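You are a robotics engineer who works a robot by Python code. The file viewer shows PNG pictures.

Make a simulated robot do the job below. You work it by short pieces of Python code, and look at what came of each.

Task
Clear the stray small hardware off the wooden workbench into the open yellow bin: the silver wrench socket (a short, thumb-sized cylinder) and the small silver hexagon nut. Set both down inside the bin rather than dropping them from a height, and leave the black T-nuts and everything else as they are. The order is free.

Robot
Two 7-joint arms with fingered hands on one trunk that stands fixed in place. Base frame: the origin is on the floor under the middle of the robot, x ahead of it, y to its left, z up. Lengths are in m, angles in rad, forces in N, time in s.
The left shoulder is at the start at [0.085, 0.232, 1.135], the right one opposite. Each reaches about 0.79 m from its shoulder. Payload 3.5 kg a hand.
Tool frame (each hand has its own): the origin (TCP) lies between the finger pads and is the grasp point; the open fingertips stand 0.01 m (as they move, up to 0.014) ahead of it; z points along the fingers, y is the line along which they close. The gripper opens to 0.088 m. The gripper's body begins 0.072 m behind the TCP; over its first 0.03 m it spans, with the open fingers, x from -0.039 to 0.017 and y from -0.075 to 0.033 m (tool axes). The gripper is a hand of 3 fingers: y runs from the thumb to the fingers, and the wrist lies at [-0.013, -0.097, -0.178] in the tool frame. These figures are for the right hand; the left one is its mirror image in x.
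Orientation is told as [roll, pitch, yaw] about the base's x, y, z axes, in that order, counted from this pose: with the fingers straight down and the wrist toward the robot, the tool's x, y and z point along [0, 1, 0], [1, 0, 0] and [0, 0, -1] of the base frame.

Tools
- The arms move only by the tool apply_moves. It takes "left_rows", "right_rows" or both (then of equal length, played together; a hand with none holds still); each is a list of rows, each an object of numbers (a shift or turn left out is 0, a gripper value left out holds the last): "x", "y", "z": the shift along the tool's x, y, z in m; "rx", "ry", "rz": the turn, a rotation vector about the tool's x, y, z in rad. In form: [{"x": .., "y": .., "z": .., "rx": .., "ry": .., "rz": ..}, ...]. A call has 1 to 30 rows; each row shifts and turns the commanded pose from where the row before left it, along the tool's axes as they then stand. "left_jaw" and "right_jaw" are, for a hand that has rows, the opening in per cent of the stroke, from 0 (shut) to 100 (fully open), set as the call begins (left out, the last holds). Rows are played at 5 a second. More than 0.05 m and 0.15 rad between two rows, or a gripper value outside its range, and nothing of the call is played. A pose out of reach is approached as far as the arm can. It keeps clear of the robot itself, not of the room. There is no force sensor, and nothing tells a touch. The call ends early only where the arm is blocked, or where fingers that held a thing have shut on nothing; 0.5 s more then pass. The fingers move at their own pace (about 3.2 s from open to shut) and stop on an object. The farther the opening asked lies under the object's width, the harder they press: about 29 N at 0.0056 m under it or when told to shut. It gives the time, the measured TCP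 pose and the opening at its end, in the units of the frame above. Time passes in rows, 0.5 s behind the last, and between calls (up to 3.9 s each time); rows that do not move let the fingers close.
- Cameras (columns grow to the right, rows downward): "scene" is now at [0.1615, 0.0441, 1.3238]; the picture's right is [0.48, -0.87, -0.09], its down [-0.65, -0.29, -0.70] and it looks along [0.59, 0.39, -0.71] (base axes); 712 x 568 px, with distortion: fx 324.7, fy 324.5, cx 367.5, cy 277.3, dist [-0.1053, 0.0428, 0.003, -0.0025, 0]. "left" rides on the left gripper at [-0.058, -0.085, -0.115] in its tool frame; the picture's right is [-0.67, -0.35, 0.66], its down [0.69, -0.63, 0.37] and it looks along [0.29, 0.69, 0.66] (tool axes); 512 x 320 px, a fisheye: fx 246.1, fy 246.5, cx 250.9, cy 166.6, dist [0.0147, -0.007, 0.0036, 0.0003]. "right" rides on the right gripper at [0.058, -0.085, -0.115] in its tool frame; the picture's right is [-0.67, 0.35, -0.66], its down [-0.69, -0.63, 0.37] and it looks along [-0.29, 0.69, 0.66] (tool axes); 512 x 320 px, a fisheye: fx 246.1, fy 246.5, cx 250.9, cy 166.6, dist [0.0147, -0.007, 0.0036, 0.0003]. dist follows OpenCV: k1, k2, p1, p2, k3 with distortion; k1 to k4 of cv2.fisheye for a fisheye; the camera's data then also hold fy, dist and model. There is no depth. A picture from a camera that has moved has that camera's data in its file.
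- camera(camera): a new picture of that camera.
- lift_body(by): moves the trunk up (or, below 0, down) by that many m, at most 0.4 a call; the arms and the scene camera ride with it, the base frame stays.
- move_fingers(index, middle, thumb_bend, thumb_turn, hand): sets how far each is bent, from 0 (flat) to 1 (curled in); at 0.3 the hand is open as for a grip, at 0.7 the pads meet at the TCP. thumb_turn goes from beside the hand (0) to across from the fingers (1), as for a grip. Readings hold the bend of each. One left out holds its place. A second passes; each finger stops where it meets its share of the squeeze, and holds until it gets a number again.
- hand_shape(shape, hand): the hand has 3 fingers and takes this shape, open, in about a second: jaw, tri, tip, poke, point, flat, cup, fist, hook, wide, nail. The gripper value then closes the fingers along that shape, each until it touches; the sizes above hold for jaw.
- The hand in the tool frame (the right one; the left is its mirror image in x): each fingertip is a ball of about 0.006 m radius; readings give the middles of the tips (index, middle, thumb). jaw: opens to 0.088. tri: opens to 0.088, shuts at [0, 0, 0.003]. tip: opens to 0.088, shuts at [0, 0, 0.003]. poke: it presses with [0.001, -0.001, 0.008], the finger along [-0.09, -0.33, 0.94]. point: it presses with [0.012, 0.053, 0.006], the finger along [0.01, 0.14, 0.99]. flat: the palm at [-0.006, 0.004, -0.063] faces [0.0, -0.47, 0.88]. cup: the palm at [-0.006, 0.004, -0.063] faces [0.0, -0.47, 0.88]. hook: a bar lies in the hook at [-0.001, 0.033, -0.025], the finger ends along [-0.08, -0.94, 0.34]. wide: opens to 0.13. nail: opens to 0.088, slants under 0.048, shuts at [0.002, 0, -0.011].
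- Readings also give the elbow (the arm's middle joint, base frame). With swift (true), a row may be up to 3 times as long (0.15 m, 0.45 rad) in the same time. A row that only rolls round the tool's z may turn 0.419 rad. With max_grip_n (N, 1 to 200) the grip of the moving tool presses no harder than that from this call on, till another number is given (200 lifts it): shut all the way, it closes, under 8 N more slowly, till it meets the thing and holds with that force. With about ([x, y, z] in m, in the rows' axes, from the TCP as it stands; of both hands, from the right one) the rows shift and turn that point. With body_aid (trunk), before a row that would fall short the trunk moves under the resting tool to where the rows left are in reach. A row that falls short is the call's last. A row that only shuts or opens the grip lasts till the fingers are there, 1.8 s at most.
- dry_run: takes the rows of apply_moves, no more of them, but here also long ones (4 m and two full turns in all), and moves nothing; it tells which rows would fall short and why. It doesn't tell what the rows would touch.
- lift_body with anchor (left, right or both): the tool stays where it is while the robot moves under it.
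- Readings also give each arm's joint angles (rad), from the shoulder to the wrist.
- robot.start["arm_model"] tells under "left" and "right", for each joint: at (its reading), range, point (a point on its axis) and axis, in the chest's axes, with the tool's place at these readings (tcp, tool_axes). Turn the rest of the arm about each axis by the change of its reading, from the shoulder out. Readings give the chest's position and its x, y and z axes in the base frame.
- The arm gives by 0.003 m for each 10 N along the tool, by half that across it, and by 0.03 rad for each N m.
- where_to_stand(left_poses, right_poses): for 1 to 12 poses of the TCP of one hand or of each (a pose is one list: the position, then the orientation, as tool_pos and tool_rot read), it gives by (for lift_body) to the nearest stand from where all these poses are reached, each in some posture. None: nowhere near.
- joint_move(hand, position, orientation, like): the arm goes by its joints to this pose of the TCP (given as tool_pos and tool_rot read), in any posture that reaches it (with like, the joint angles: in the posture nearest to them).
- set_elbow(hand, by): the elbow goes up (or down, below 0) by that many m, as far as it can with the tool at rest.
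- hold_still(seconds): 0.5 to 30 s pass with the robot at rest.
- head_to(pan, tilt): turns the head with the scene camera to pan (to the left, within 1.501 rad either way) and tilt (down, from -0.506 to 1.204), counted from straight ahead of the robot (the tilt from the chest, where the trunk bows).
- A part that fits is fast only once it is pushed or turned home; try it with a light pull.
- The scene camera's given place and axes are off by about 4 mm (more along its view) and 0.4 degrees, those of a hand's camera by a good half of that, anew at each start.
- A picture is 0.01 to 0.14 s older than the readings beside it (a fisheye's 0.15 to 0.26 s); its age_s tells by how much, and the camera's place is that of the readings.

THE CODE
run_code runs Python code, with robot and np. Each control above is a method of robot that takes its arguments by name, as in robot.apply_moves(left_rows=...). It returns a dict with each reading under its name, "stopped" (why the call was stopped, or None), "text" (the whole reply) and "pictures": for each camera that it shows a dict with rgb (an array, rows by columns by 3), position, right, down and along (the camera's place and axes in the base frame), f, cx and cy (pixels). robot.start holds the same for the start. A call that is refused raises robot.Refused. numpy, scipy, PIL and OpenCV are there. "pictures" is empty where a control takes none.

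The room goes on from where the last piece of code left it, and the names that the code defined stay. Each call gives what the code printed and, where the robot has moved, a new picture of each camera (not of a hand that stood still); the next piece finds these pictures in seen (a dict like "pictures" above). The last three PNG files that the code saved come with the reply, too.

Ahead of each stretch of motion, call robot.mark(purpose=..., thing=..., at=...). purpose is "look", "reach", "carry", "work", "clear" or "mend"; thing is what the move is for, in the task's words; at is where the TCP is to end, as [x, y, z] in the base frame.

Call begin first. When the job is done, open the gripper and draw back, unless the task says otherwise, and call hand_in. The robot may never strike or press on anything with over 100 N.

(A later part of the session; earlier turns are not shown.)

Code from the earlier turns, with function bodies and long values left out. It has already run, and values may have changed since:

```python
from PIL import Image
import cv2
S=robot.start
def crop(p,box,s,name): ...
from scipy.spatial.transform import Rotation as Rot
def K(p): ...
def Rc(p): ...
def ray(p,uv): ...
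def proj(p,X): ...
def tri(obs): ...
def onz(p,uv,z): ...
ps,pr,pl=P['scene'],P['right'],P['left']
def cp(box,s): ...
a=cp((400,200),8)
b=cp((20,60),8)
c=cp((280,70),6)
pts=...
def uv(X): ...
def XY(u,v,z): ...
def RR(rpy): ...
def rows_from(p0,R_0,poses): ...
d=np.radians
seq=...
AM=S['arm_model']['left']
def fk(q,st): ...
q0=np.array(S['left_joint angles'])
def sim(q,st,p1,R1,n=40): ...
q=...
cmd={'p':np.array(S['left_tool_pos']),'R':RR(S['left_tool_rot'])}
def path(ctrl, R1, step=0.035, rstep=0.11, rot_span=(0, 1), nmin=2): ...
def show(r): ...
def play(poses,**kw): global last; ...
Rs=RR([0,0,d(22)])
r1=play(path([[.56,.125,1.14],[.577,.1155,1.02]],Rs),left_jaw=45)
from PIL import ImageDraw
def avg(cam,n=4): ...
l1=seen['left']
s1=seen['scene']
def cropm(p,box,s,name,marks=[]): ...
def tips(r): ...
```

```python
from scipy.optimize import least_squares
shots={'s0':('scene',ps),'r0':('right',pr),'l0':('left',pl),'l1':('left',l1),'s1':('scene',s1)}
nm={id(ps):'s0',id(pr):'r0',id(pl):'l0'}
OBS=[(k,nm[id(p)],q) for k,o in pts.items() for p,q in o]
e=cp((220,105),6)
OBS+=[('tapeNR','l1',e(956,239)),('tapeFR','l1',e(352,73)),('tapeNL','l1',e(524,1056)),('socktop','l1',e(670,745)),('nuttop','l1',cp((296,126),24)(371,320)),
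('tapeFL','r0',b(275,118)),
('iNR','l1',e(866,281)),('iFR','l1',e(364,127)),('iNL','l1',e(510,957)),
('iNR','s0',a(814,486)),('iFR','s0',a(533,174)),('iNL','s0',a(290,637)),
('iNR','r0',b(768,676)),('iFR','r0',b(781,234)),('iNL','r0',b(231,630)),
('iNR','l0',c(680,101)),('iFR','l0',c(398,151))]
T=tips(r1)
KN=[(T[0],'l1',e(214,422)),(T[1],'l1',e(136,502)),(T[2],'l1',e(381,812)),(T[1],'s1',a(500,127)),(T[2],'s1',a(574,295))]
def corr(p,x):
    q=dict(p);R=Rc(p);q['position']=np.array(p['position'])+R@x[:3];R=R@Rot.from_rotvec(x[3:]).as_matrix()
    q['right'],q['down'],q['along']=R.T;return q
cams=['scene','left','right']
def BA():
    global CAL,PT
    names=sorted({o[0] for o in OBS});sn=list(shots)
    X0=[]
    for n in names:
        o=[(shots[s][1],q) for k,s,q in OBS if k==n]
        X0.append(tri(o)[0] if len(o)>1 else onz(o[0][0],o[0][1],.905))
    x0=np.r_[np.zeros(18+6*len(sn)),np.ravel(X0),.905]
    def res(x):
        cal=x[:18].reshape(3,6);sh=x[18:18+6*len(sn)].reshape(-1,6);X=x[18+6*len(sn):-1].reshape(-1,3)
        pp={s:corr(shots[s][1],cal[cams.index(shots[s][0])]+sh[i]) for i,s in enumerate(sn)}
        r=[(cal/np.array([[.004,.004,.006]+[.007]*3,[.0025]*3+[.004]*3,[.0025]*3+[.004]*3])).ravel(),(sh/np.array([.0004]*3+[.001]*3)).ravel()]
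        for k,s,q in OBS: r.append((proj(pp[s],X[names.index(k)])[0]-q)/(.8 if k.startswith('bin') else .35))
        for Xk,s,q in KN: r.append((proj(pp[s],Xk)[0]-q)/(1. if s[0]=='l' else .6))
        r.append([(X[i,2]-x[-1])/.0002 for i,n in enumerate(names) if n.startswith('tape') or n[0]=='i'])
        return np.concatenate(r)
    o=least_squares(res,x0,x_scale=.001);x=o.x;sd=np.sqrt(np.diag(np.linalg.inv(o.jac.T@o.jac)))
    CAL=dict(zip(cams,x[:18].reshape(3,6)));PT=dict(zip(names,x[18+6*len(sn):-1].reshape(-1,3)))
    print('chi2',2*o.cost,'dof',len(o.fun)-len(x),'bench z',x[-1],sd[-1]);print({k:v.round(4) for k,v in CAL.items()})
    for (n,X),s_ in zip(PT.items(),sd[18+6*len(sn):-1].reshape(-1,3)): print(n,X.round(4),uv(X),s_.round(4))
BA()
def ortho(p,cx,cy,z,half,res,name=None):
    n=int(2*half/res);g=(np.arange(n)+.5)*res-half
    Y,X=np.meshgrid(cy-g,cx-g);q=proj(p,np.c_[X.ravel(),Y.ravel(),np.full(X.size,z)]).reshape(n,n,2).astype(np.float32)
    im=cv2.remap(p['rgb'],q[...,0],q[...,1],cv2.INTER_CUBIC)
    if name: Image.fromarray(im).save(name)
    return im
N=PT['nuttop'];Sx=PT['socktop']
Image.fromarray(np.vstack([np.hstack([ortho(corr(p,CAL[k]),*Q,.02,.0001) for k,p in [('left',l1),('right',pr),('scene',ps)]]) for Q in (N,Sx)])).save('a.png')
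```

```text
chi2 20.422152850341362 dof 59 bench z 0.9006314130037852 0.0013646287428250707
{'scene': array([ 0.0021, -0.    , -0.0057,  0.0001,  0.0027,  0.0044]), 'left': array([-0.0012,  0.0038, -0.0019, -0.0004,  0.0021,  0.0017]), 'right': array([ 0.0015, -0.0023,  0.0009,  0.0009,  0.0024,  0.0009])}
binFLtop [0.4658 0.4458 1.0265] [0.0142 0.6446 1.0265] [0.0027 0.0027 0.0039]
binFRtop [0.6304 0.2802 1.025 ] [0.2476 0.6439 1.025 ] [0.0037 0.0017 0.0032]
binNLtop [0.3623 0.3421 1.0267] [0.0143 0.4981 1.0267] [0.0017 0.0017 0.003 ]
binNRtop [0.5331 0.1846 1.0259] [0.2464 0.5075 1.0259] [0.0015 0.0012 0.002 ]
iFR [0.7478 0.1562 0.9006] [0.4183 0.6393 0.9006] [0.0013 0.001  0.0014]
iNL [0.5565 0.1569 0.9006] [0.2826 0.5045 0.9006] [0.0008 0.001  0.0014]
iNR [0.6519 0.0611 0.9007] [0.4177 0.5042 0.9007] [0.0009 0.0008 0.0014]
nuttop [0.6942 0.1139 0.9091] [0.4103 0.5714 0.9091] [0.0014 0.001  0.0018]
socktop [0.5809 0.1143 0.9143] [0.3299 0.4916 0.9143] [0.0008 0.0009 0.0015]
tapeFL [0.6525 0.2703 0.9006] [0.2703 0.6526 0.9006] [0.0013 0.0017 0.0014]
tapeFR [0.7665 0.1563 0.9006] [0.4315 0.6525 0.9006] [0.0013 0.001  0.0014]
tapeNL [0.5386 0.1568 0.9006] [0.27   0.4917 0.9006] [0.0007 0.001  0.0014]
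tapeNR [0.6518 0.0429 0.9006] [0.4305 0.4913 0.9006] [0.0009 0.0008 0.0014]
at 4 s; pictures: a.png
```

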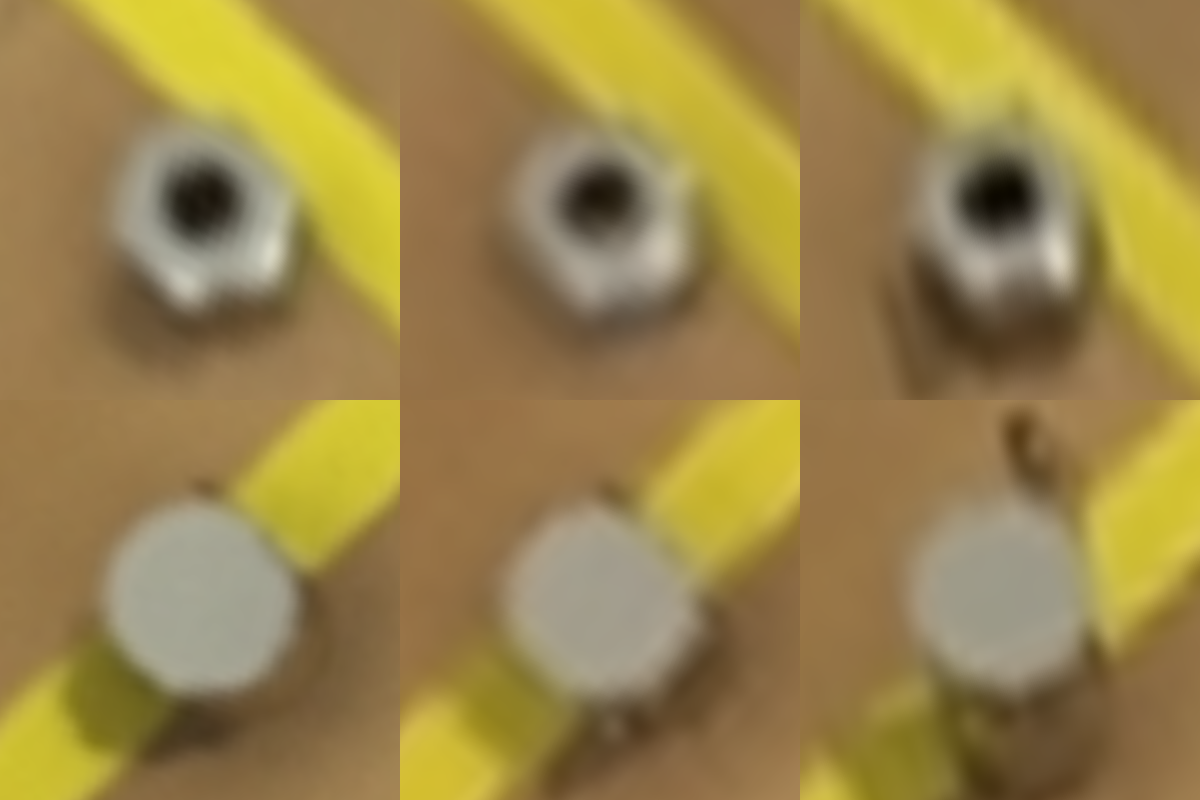

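```python
robot.mark(purpose='reach',thing='silver wrench socket',at=[.581,.1137,.912])
r=robot.set_elbow(hand='left',by=.11);show(r)
xs=Rs[:,0]
G=np.array([Sx[0],Sx[1],0])-xs*.0008
r2=play(path([[G[0],G[1],.98],[G[0],G[1],.937]],Rs,step=.025))
l2=seen0=None
```

```text
stopped None
time_s 5.2
left_tool_pos [0.5773, 0.115, 1.0212]
left_tool_rot [0.002, 0.0, 0.379]
left_opening 0.0397
left_bend [0.52, 0.52, 0.52, 1.0]
left_fingertips [[-0.0052, 0.0263, 0.0032], [0.0087, 0.0266, 0.0025], [-0.0001, -0.0262, 0.0021]]
left_joint angles [2.096, 0.908, -1.71, 1.738, 1.799, -1.606, 2.171]
left_elbow [0.342, 0.3358, 1.2616]
chest position [0.0271, 0.0003, 1.1183]
uv elbow [0.0044 0.4777 1.2617] wrist [0.2752 0.4026 1.2014] tcp [0.3269 0.4895 1.0212] cmd [0.577  0.1155 1.02  ]
stopped None
time_s 7.2
left_tool_pos [0.5806, 0.1133, 0.9393]
left_tool_rot [0.001, 0.002, 0.388]
left_opening 0.0397
left_bend [0.52, 0.52, 0.52, 1.0]
left_fingertips [[-0.0052, 0.0263, 0.0032], [0.0087, 0.0266, 0.0025], [-0.0001, -0.0262, 0.0021]]
left_joint angles [1.953, 0.84, -1.756, 1.74, 1.609, -1.522, 2.265]
left_elbow [0.3583, 0.3288, 1.2192]
chest position [0.0274, 0.0004, 1.1183]
uv elbow [0.0233 0.4867 1.2193] wrist [0.2801 0.4038 1.1203] tcp [0.3304 0.4907 0.9393] cmd [0.5812 0.1136 0.937 ]
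at 7 s; pictures: scene, left
```

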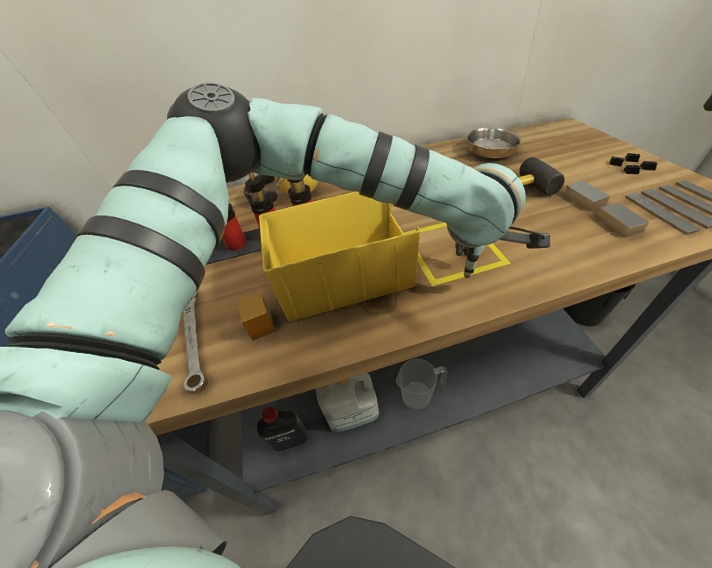

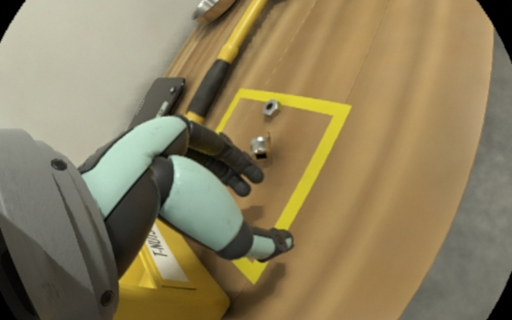

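```python
l2=seen['left'];s2=seen['scene']
rr=robot.camera(camera='left');l2b=rr['pictures']['left'];print(rr['text'][:300])
r2b=robot.camera(camera='right')['pictures']['right']
cropm(corr(l2,CAL['left']),(210,80,360,290),5,'a.png',list(tips(r2))+[Sx,N,PT['tapeNR'],PT['tapeFR'],PT['tapeNL']])
cropm(corr(l2b,CAL['left']),(230,90,300,170),12,'b.png',[N])
cropm(corr(r2b,CAL['right']),(0,40,150,200),6,'c.png',list(tips(r2))+[Sx,N])
```

```text
taken
at 7 s; pictures: a.png, b.png, c.png
```

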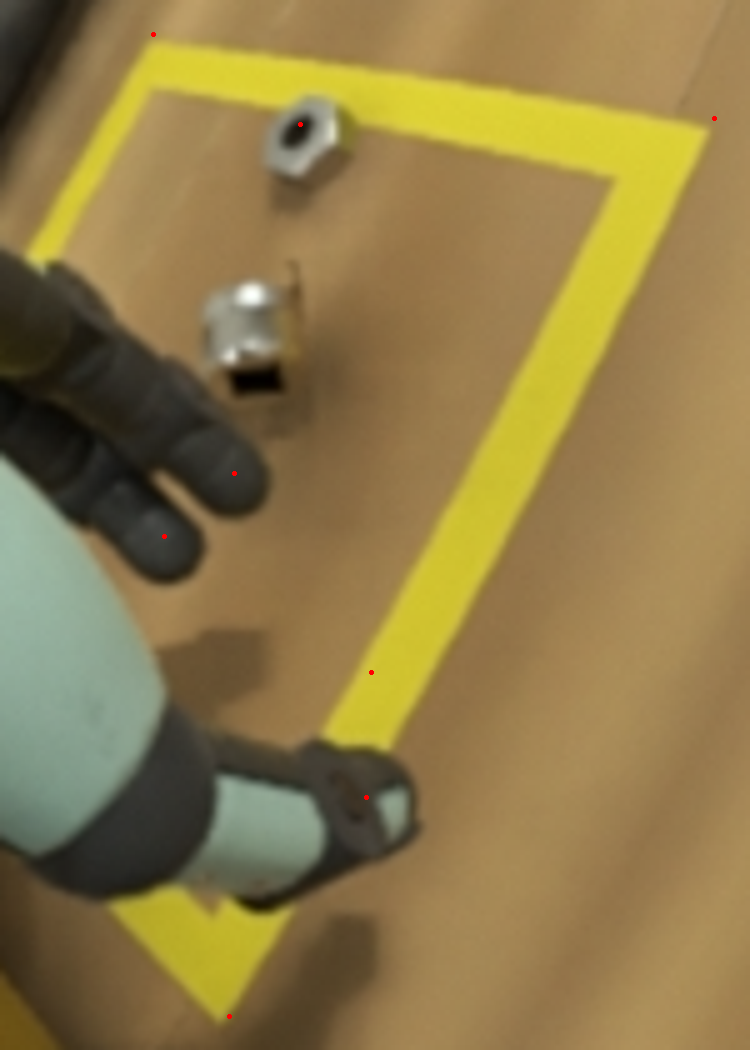

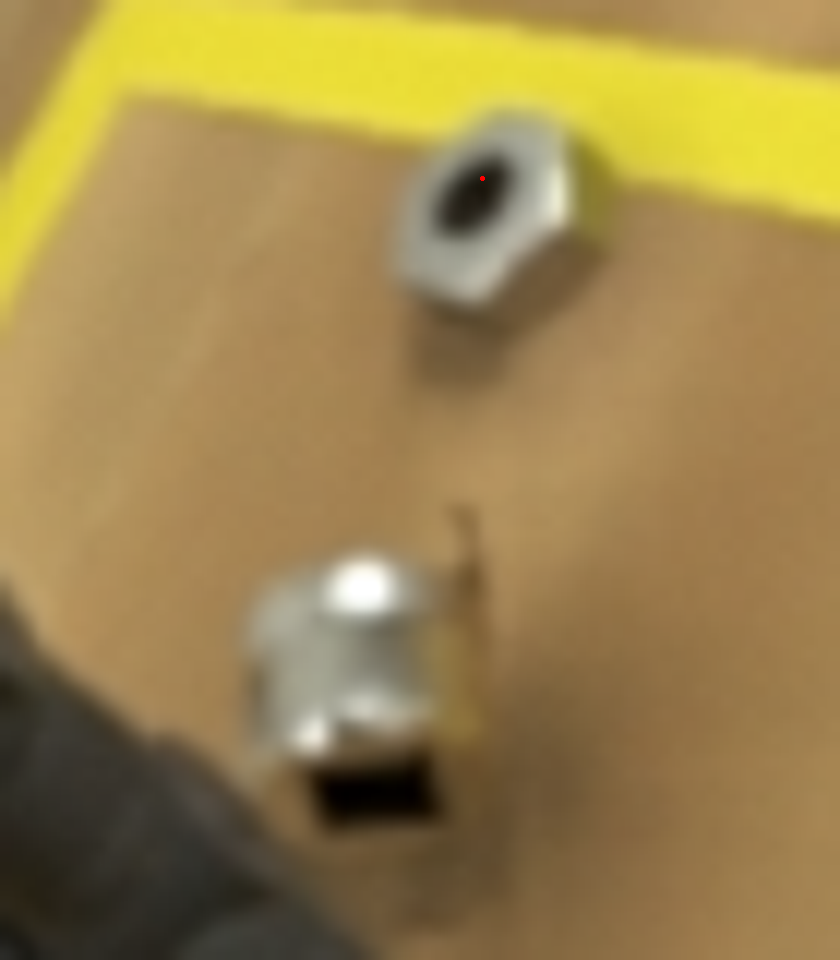

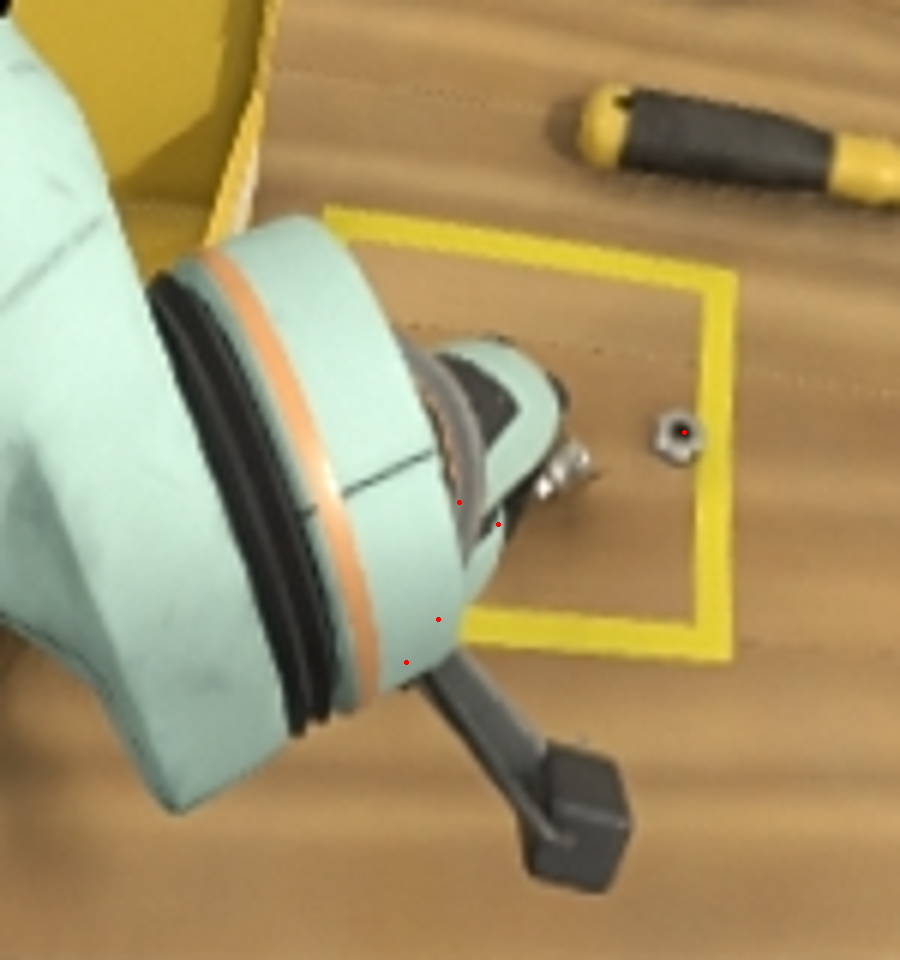

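```python
f5=cp((210,80),5);f12=cp((230,90),12);g6=cp((0,40),6)
shots['l2']=('left',l2);shots['r2']=('right',r2b)
OBS+=[('tapeNR','l2',f5(710,129)),('tapeFR','l2',f5(148,41)),('tapeNL','l2',f5(224,1023)),('iNR','l2',f5(616,178)),('iFR','l2',f5(151,88)),('nuttop','l2',f12(474,195)),
('tapeNR','r2',g6(733,661)),('tapeFR','r2',g6(738,272)),('nuttop','r2',g6(681,432))]
T=tips(r2);e=cp((220,105),6)
BA()
L2=corr(l2b,CAL['left']);R2=corr(r2b,CAL['right']);S2=corr(s2,CAL['scene'])
print(onz(L2,f12(372,795),.911),onz(L2,f12(365,660),.911),onz(R2,g6(572,463),.911))
Image.fromarray(np.hstack([ortho(p,.635,.115,.911,.07,.00025) for p in (L2,R2)])).save('a.png')
cropm(S2,(400,190,560,310),7,'b.png',tips(r2))
Image.fromarray(s2['rgb']).resize((1424,1136),Image.BICUBIC).save('c.png')
```

```text
chi2 30.71181568642895 dof 77 bench z 0.9009097620373704 0.0012397819975216936
{'scene': array([ 0.0026, -0.0002, -0.0057, -0.0002,  0.0016,  0.0048]), 'left': array([-0.0009,  0.003 , -0.002 , -0.0017,  0.002 ,  0.0028]), 'right': array([ 0.0015, -0.0021,  0.0011,  0.0007,  0.0021,  0.0012])}
binFLtop [0.4655 0.4455 1.0269] [0.0142 0.6442 1.0269] [0.0027 0.0027 0.0039]
binFRtop [0.6299 0.2801 1.0252] [0.2474 0.6435 1.0252] [0.0037 0.0017 0.0032]
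binNLtop [0.3621 0.3418 1.0271] [0.0144 0.4978 1.0271] [0.0016 0.0017 0.003 ]
binNRtop [0.5328 0.1845 1.0261] [0.2462 0.5072 1.0261] [0.0015 0.0012 0.002 ]
iFR [0.7471 0.1565 0.9009] [0.4176 0.639  0.9009] [0.0011 0.001  0.0013]
iNL [0.5562 0.1569 0.9009] [0.2823 0.5043 0.9009] [0.0007 0.001  0.0012]
iNR [0.6514 0.0611 0.9009] [0.4174 0.5038 0.9009] [0.0008 0.0008 0.0013]
nuttop [0.6937 0.114  0.9091] [0.4099 0.5712 0.9091] [0.0012 0.0009 0.0015]
socktop [0.5806 0.1144 0.9144] [0.3296 0.4915 0.9144] [0.0008 0.0009 0.0015]
tapeFL [0.6521 0.2703 0.9009] [0.2699 0.6522 0.9009] [0.0013 0.0016 0.0013]
tapeFR [0.7656 0.1565 0.9009] [0.4307 0.6521 0.9009] [0.0012 0.001  0.0013]
tapeNL [0.5383 0.1569 0.9009] [0.2697 0.4915 0.9009] [0.0007 0.0009 0.0012]
tapeNR [0.6511 0.0433 0.9009] [0.4298 0.491  0.9009] [0.0008 0.0008 0.0013]
[0.6413 0.1304 0.911 ] [0.6531 0.1296 0.911 ] [0.6531 0.1285 0.911 ]
at 7 s; pictures: a.png, b.png, c.png
```

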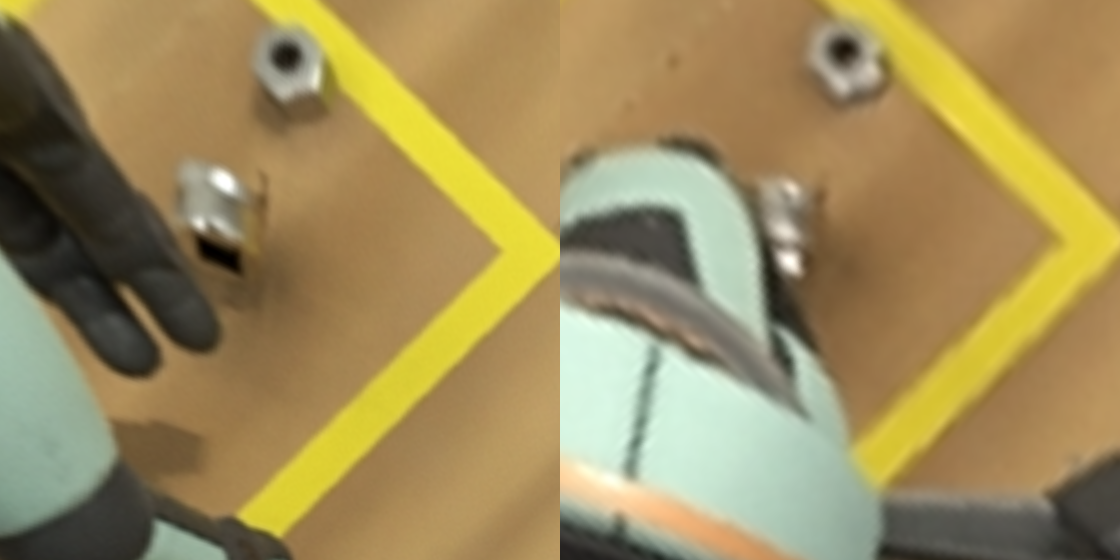

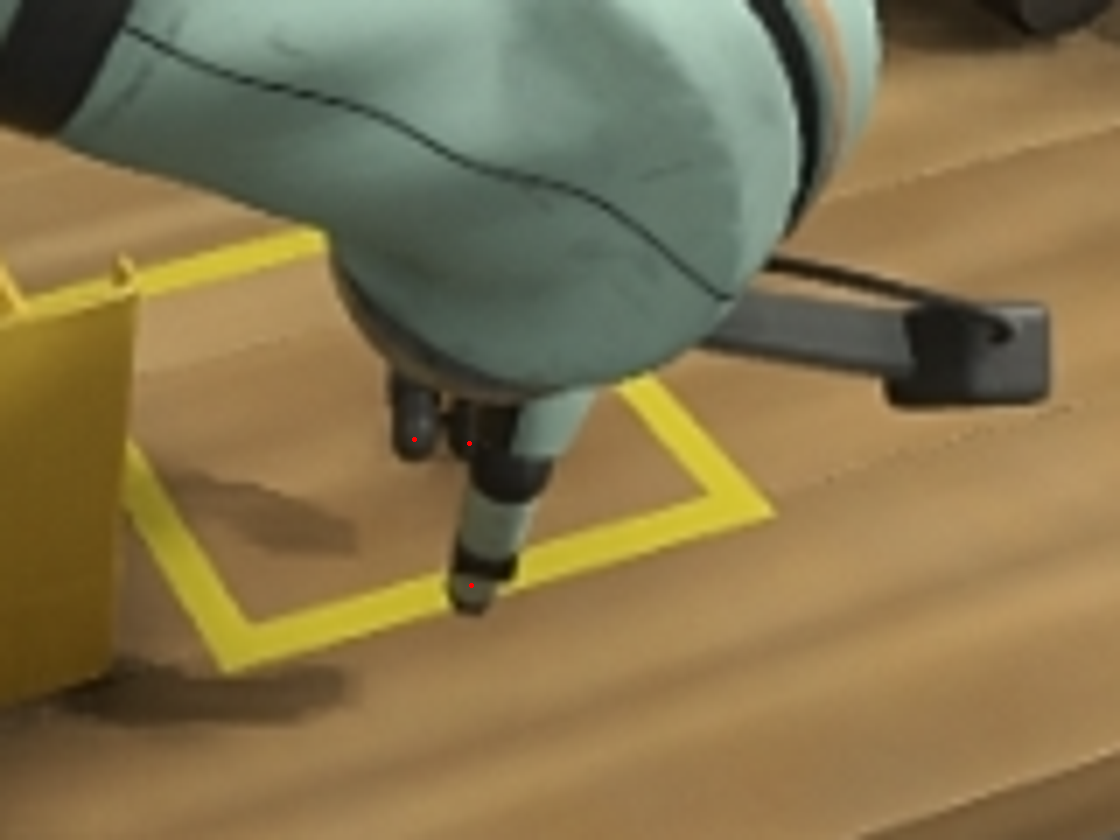

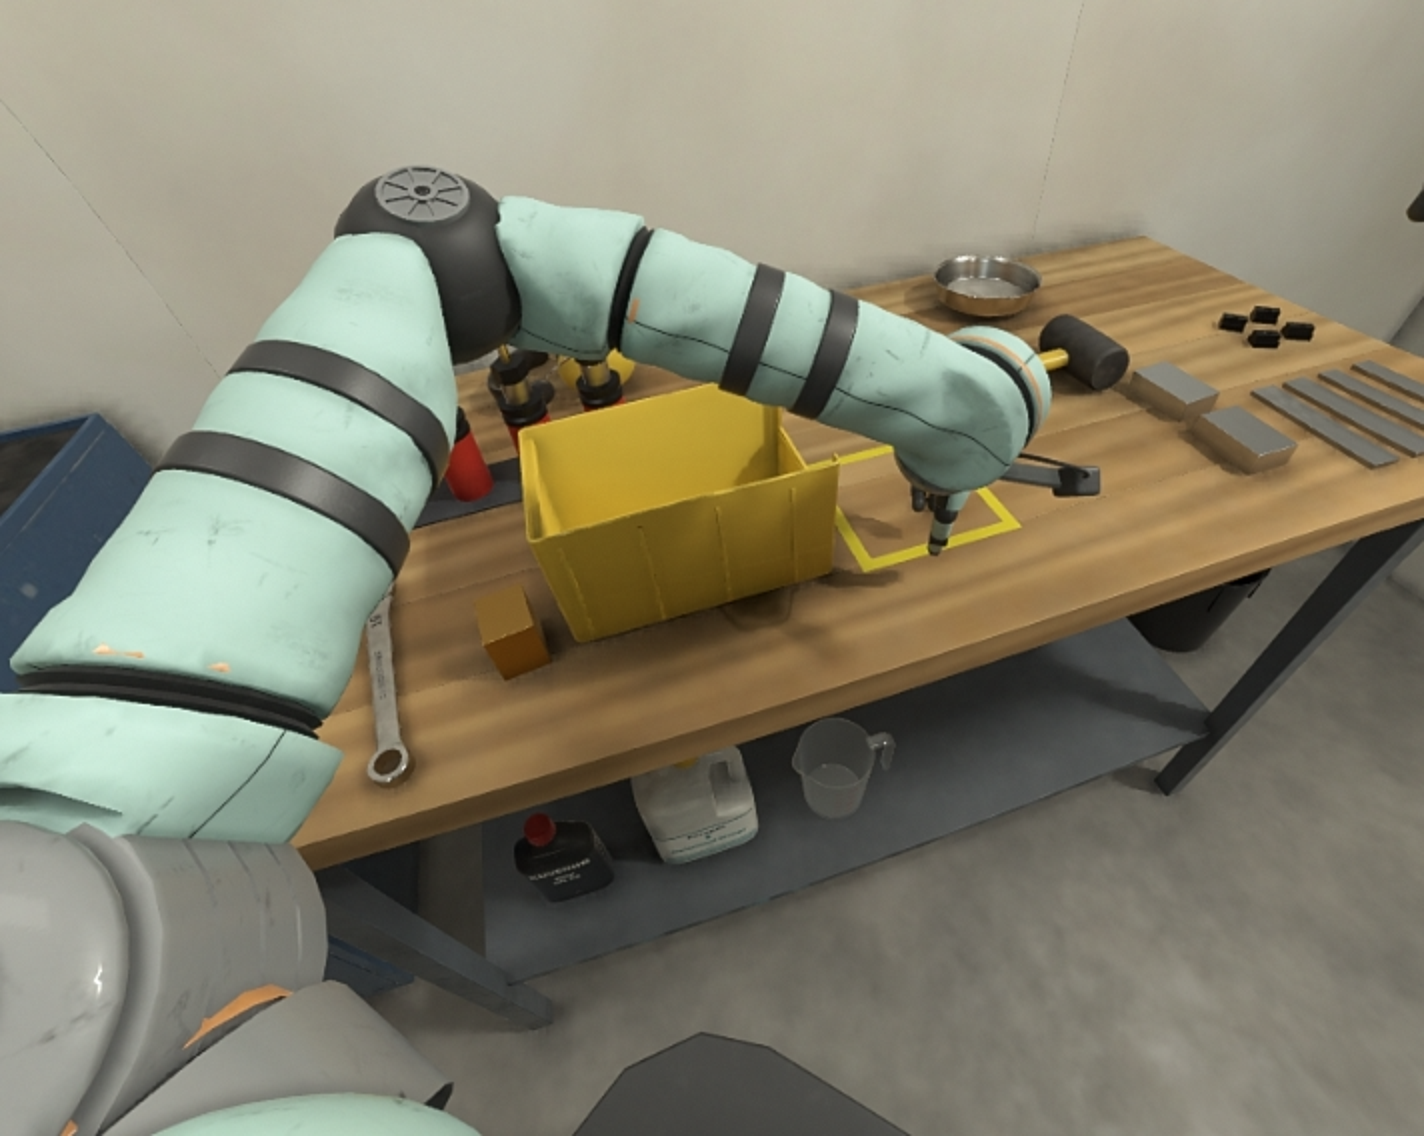

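```python
r=robot.hold_still(seconds=1);show(r)
l3=avg('left');r3=avg('right')
L3=corr(l3,CAL['left']);R3=corr(r3,CAL['right'])
cropm(L3,(230,90,300,180),12,'a.png',[N])
cropm(R3,(75,95,125,135),20,'b.png',[N])
Image.fromarray(l3['rgb']).resize((1024,640),Image.BICUBIC).save('c.png')
```

```text
stopped None
time_s 8.2
left_tool_pos [0.5806, 0.1133, 0.9393]
left_tool_rot [0.001, 0.002, 0.388]
left_opening 0.0397
left_bend [0.52, 0.52, 0.52, 1.0]
left_fingertips [[-0.0052, 0.0263, 0.0032], [0.0087, 0.0266, 0.0025], [-0.0001, -0.0262, 0.0021]]
left_joint angles [1.953, 0.838, -1.756, 1.74, 1.609, -1.524, 2.265]
left_elbow [0.3583, 0.3288, 1.2192]
chest position [0.0274, 0.0004, 1.1183]
uv elbow [0.0238 0.4864 1.2192] wrist [0.2804 0.4031 1.1201] tcp [0.3304 0.4907 0.9393] cmd [0.5812 0.1136 0.937 ]
at 8 s; pictures: scene, a.png, b.png, c.png
```

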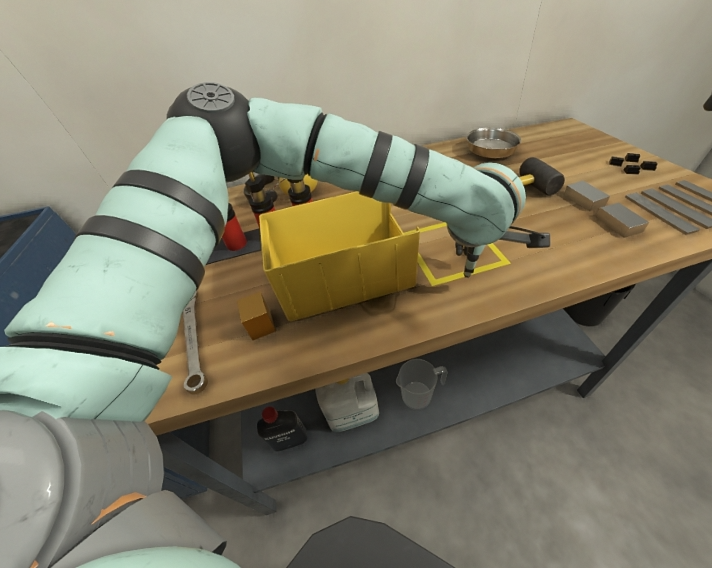

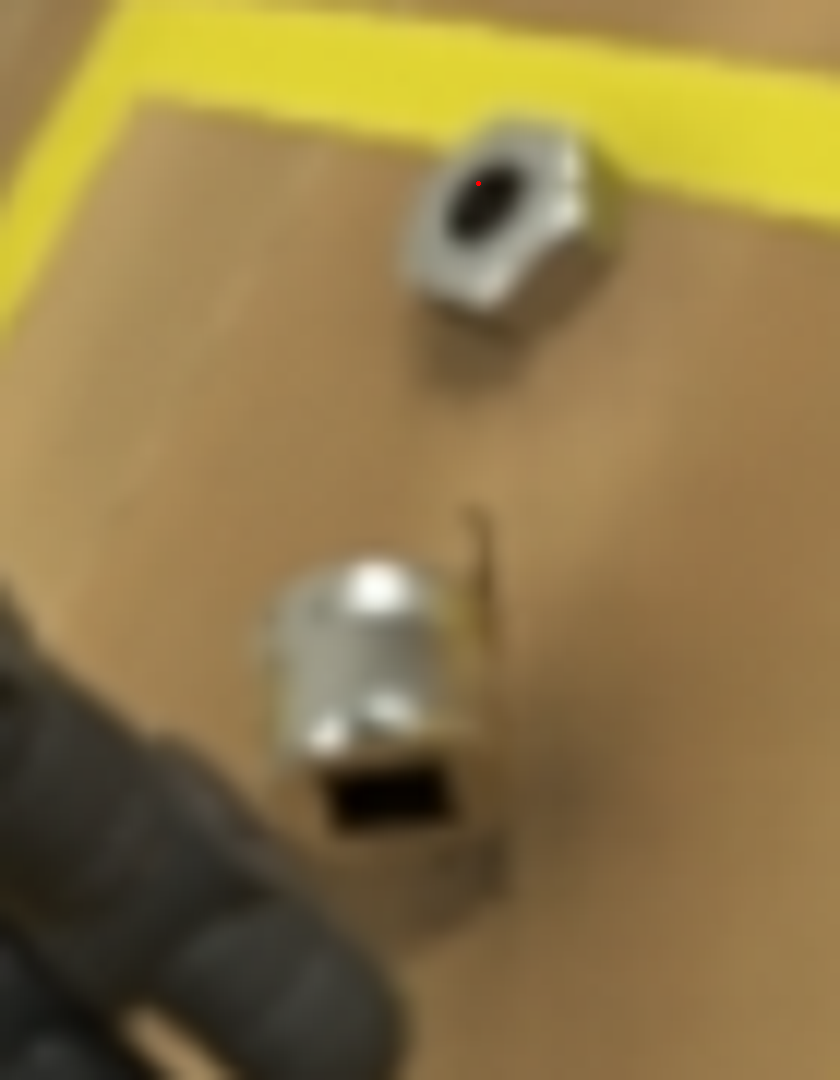

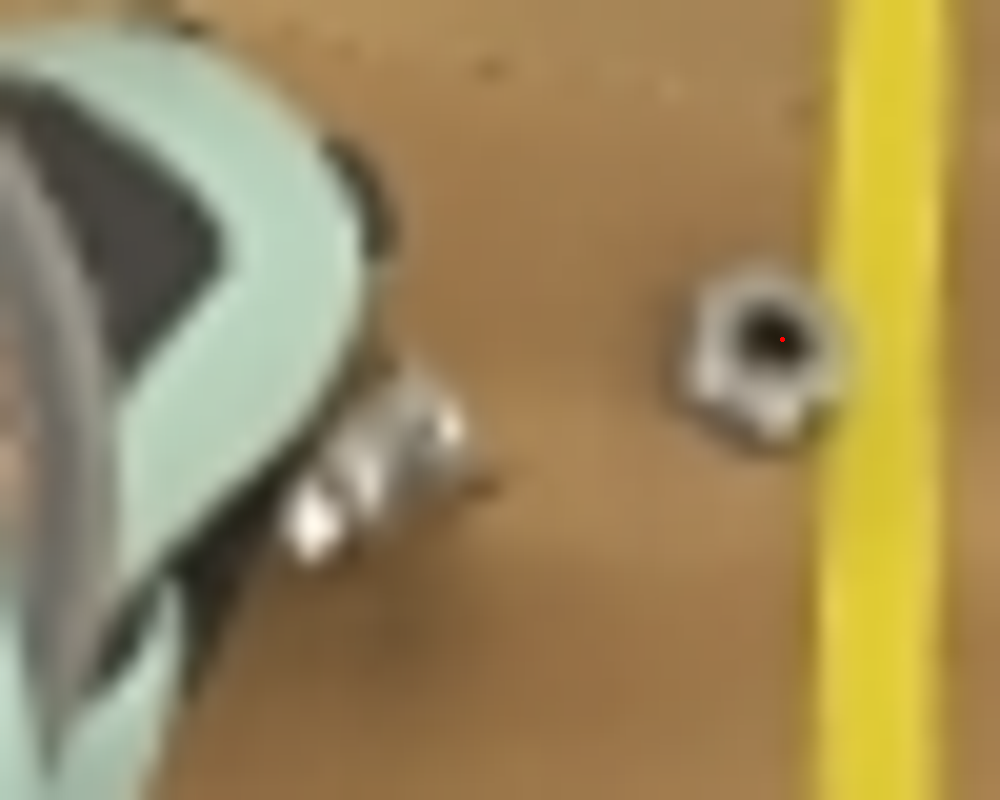

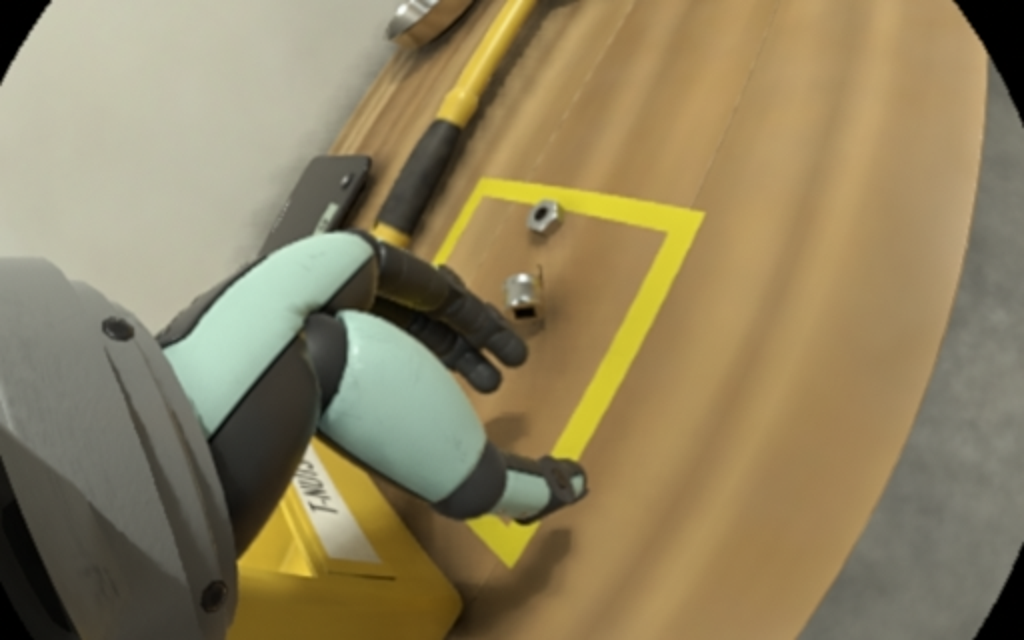

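```python
shots['l2']=('left',l2);h20=cp((75,95),20)
print('sliver',tri([(L3,f12(470,510)),(R3,h20(500,488))]))
print('far top',tri([(L3,f12(365,570)),(R3,h20(440,405))]))
print('near top',tri([(L3,f12(325,745)),(R3,h20(305,525))]))
for z in (.909,.911,.913): print(z,onz(L3,f12(388,797),z))
def cyl(p,box,s,c0,yaw,segs):
    im=Image.fromarray(p['rgb']).crop(box); im=im.resize((im.width*s,im.height*s),Image.BICUBIC);D=ImageDraw.Draw(im)
    ax=np.array([np.cos(yaw),np.sin(yaw),0]);n=np.array([-ax[1],ax[0],0]);t=np.linspace(0,2*np.pi,40)
    for (l,r),col in zip(segs,['red','lime','cyan','magenta']):
        q=proj(p,np.array(c0)+ax*l+r*(np.outer(np.cos(t),n)+np.outer(np.sin(t),[0,0,1])))
        D.line([((u+.5-box[0])*s,(v+.5-box[1])*s) for u,v in q],fill=col)
    return np.array(im)
c0=onz(L3,f12(388,797),.9105)
out=[]
for yw in (-10,5,20):
    sg=[(0,.0095),(.014,.0095),(.025,.0095)]
    out.append(np.vstack([cyl(L3,(240,125,285,175),10,c0,d(yw),sg),cyl(R3,(80,105,105,130),18,c0,d(yw),sg)]))
Image.fromarray(np.hstack(out)).save('a.png')
```

```text
sliver (array([0.6551, 0.1161, 0.9162]), [0.0012, 0.0012])
far top (array([0.6584, 0.1281, 0.9129]), [0.0012, 0.0012])
near top (array([0.6295, 0.1205, 0.9305]), [0.0011, 0.0011])
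0.909 [0.6421 0.1305 0.909 ]
0.911 [0.6404 0.1291 0.911 ]
0.913 [0.6387 0.1277 0.913 ]
at 8 s; pictures: a.png
```

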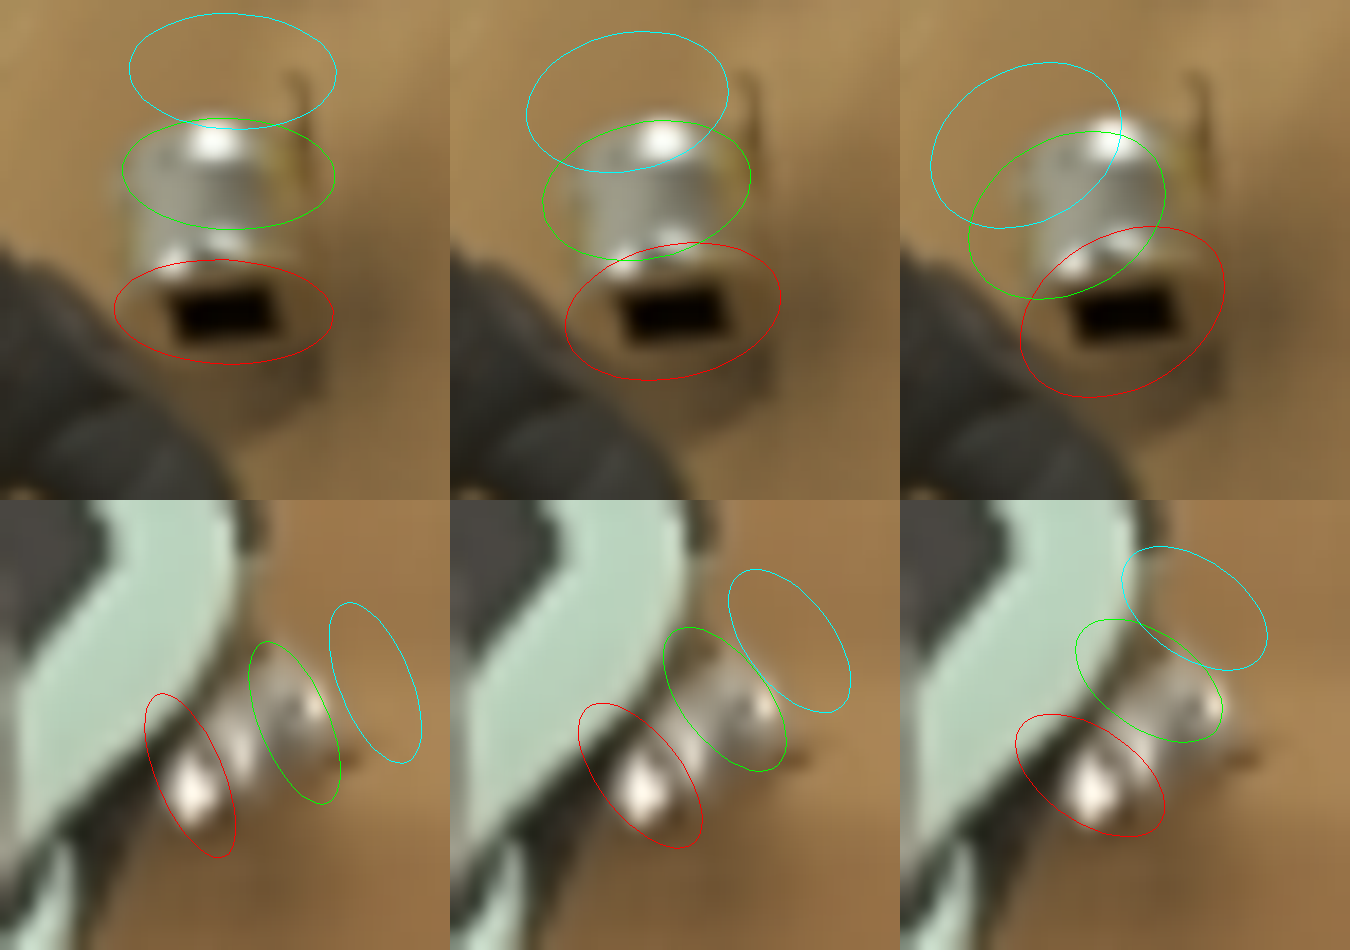

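```python
def sync(r): cmd['p']=np.array(r['left_tool_pos'],float);cmd['R']=RR(r['left_tool_rot'])
sync(r)
Rs=RR([0,0,d(-7)])
robot.mark(purpose='reach',thing='silver wrench socket',at=[.652,.127,.913])
r4=play(path([[.60,.117,.965],[.652,.127,.965],[.652,.127,.942]],Rs,step=.022),left_jaw=41)
```

```text
stopped None
time_s 10.1
left_tool_pos [0.6512, 0.1271, 0.943]
left_tool_rot [-0.002, 0.0, -0.125]
left_opening 0.0365
left_bend [0.54, 0.53, 0.53, 1.0]
left_fingertips [[-0.0048, 0.0233, 0.0026], [0.0089, 0.024, 0.0032], [-0.0002, -0.0245, 0.0027]]
left_joint angles [1.773, 0.894, -1.571, 1.47, 1.518, -1.101, 1.318]
left_elbow [0.3559, 0.3585, 1.1774]
chest position [0.0274, 0.0005, 1.1183]
uv elbow [0.0031 0.5053 1.1782] wrist [0.285  0.4984 1.1229] tcp [0.3706 0.5503 0.943 ] cmd [0.652 0.127 0.942]
at 10 s; pictures: scene, left
```

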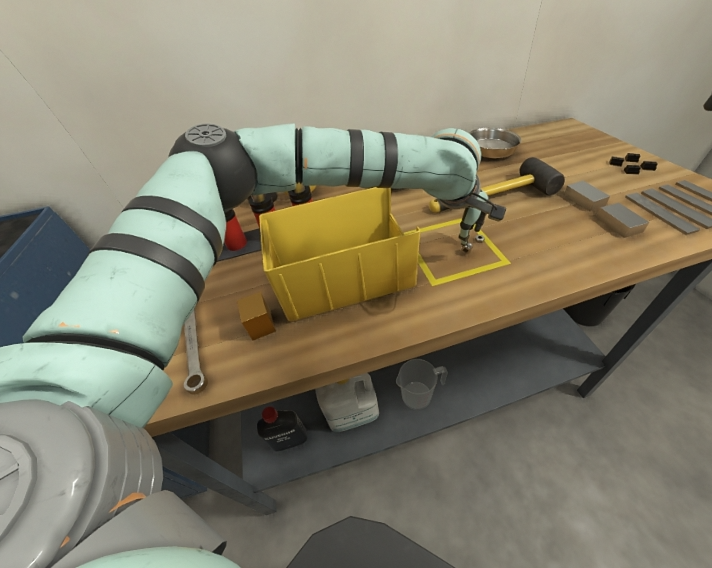

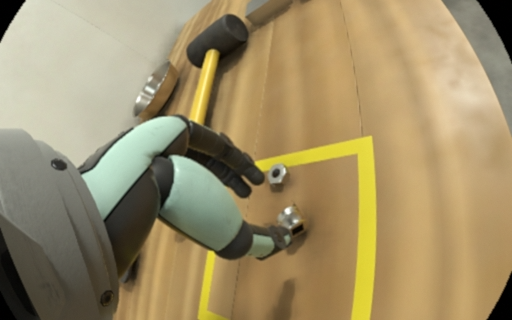

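```python
l4=avg('left');rg4=avg('right');s4=avg('scene')
L4=corr(l4,CAL['left']);R4=corr(rg4,CAL['right']);S4=corr(s4,CAL['scene'])
sg=[(0,.0095),(.014,.0095),(.025,.0095)]
Image.fromarray(np.hstack([cyl(L4,(255,155,320,250),10,c0,d(-7),[]),cyl(L4,(255,155,320,250),10,c0,d(-7),sg)])).save('a.png')
def circ(c,ax,r,n=36):
    ax=np.array(ax,float);ax/=np.linalg.norm(ax);e1=np.cross(ax,[.3,.2,.9]);e1/=np.linalg.norm(e1);e2=np.cross(ax,e1);t=np.linspace(0,2*np.pi,n)
    return np.array(c)+r*(np.outer(np.cos(t),e1)+np.outer(np.sin(t),e2))
a7=np.array([0,.602,.799]);W=np.array([.013,-.097,-.178])
camR=np.array([[-.67,-.35,.66],[.69,-.63,.37],[.29,.69,.66]]).T;camP=np.array([-.058,-.085,-.115])
sq=lambda z:camP+np.array([[-1,-1,z],[1,-1,z],[1,1,z],[-1,1,z],[-1,-1,z]])*.011@camR.T
curves=[circ(W+a7*.03,a7,.042),circ(W+a7*.06,a7,.042),circ(W+a7*.09,a7,.03),sq(0),sq(-2)]
def over(p,box,s,r,curves,name):
    im=Image.fromarray(p['rgb']).crop(box); im=im.resize((im.width*s,im.height*s),Image.BICUBIC);D=ImageDraw.Draw(im)
    for cv,col in zip(curves,['red','lime','blue','magenta','orange']*4):
        q=proj(p,np.array(r['left_tool_pos'])+cv@RR(r['left_tool_rot']).T);D.line([((u+.5-box[0])*s,(v+.5-box[1])*s) for u,v in q],fill=col)
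    im.save(name)
over(S4,(380,115,530,275),7,r4,curves,'b.png');over(R4,(0,0,170,200),6,r4,curves,'c.png')
```

```text
at 10 s; pictures: a.png, b.png, c.png
```

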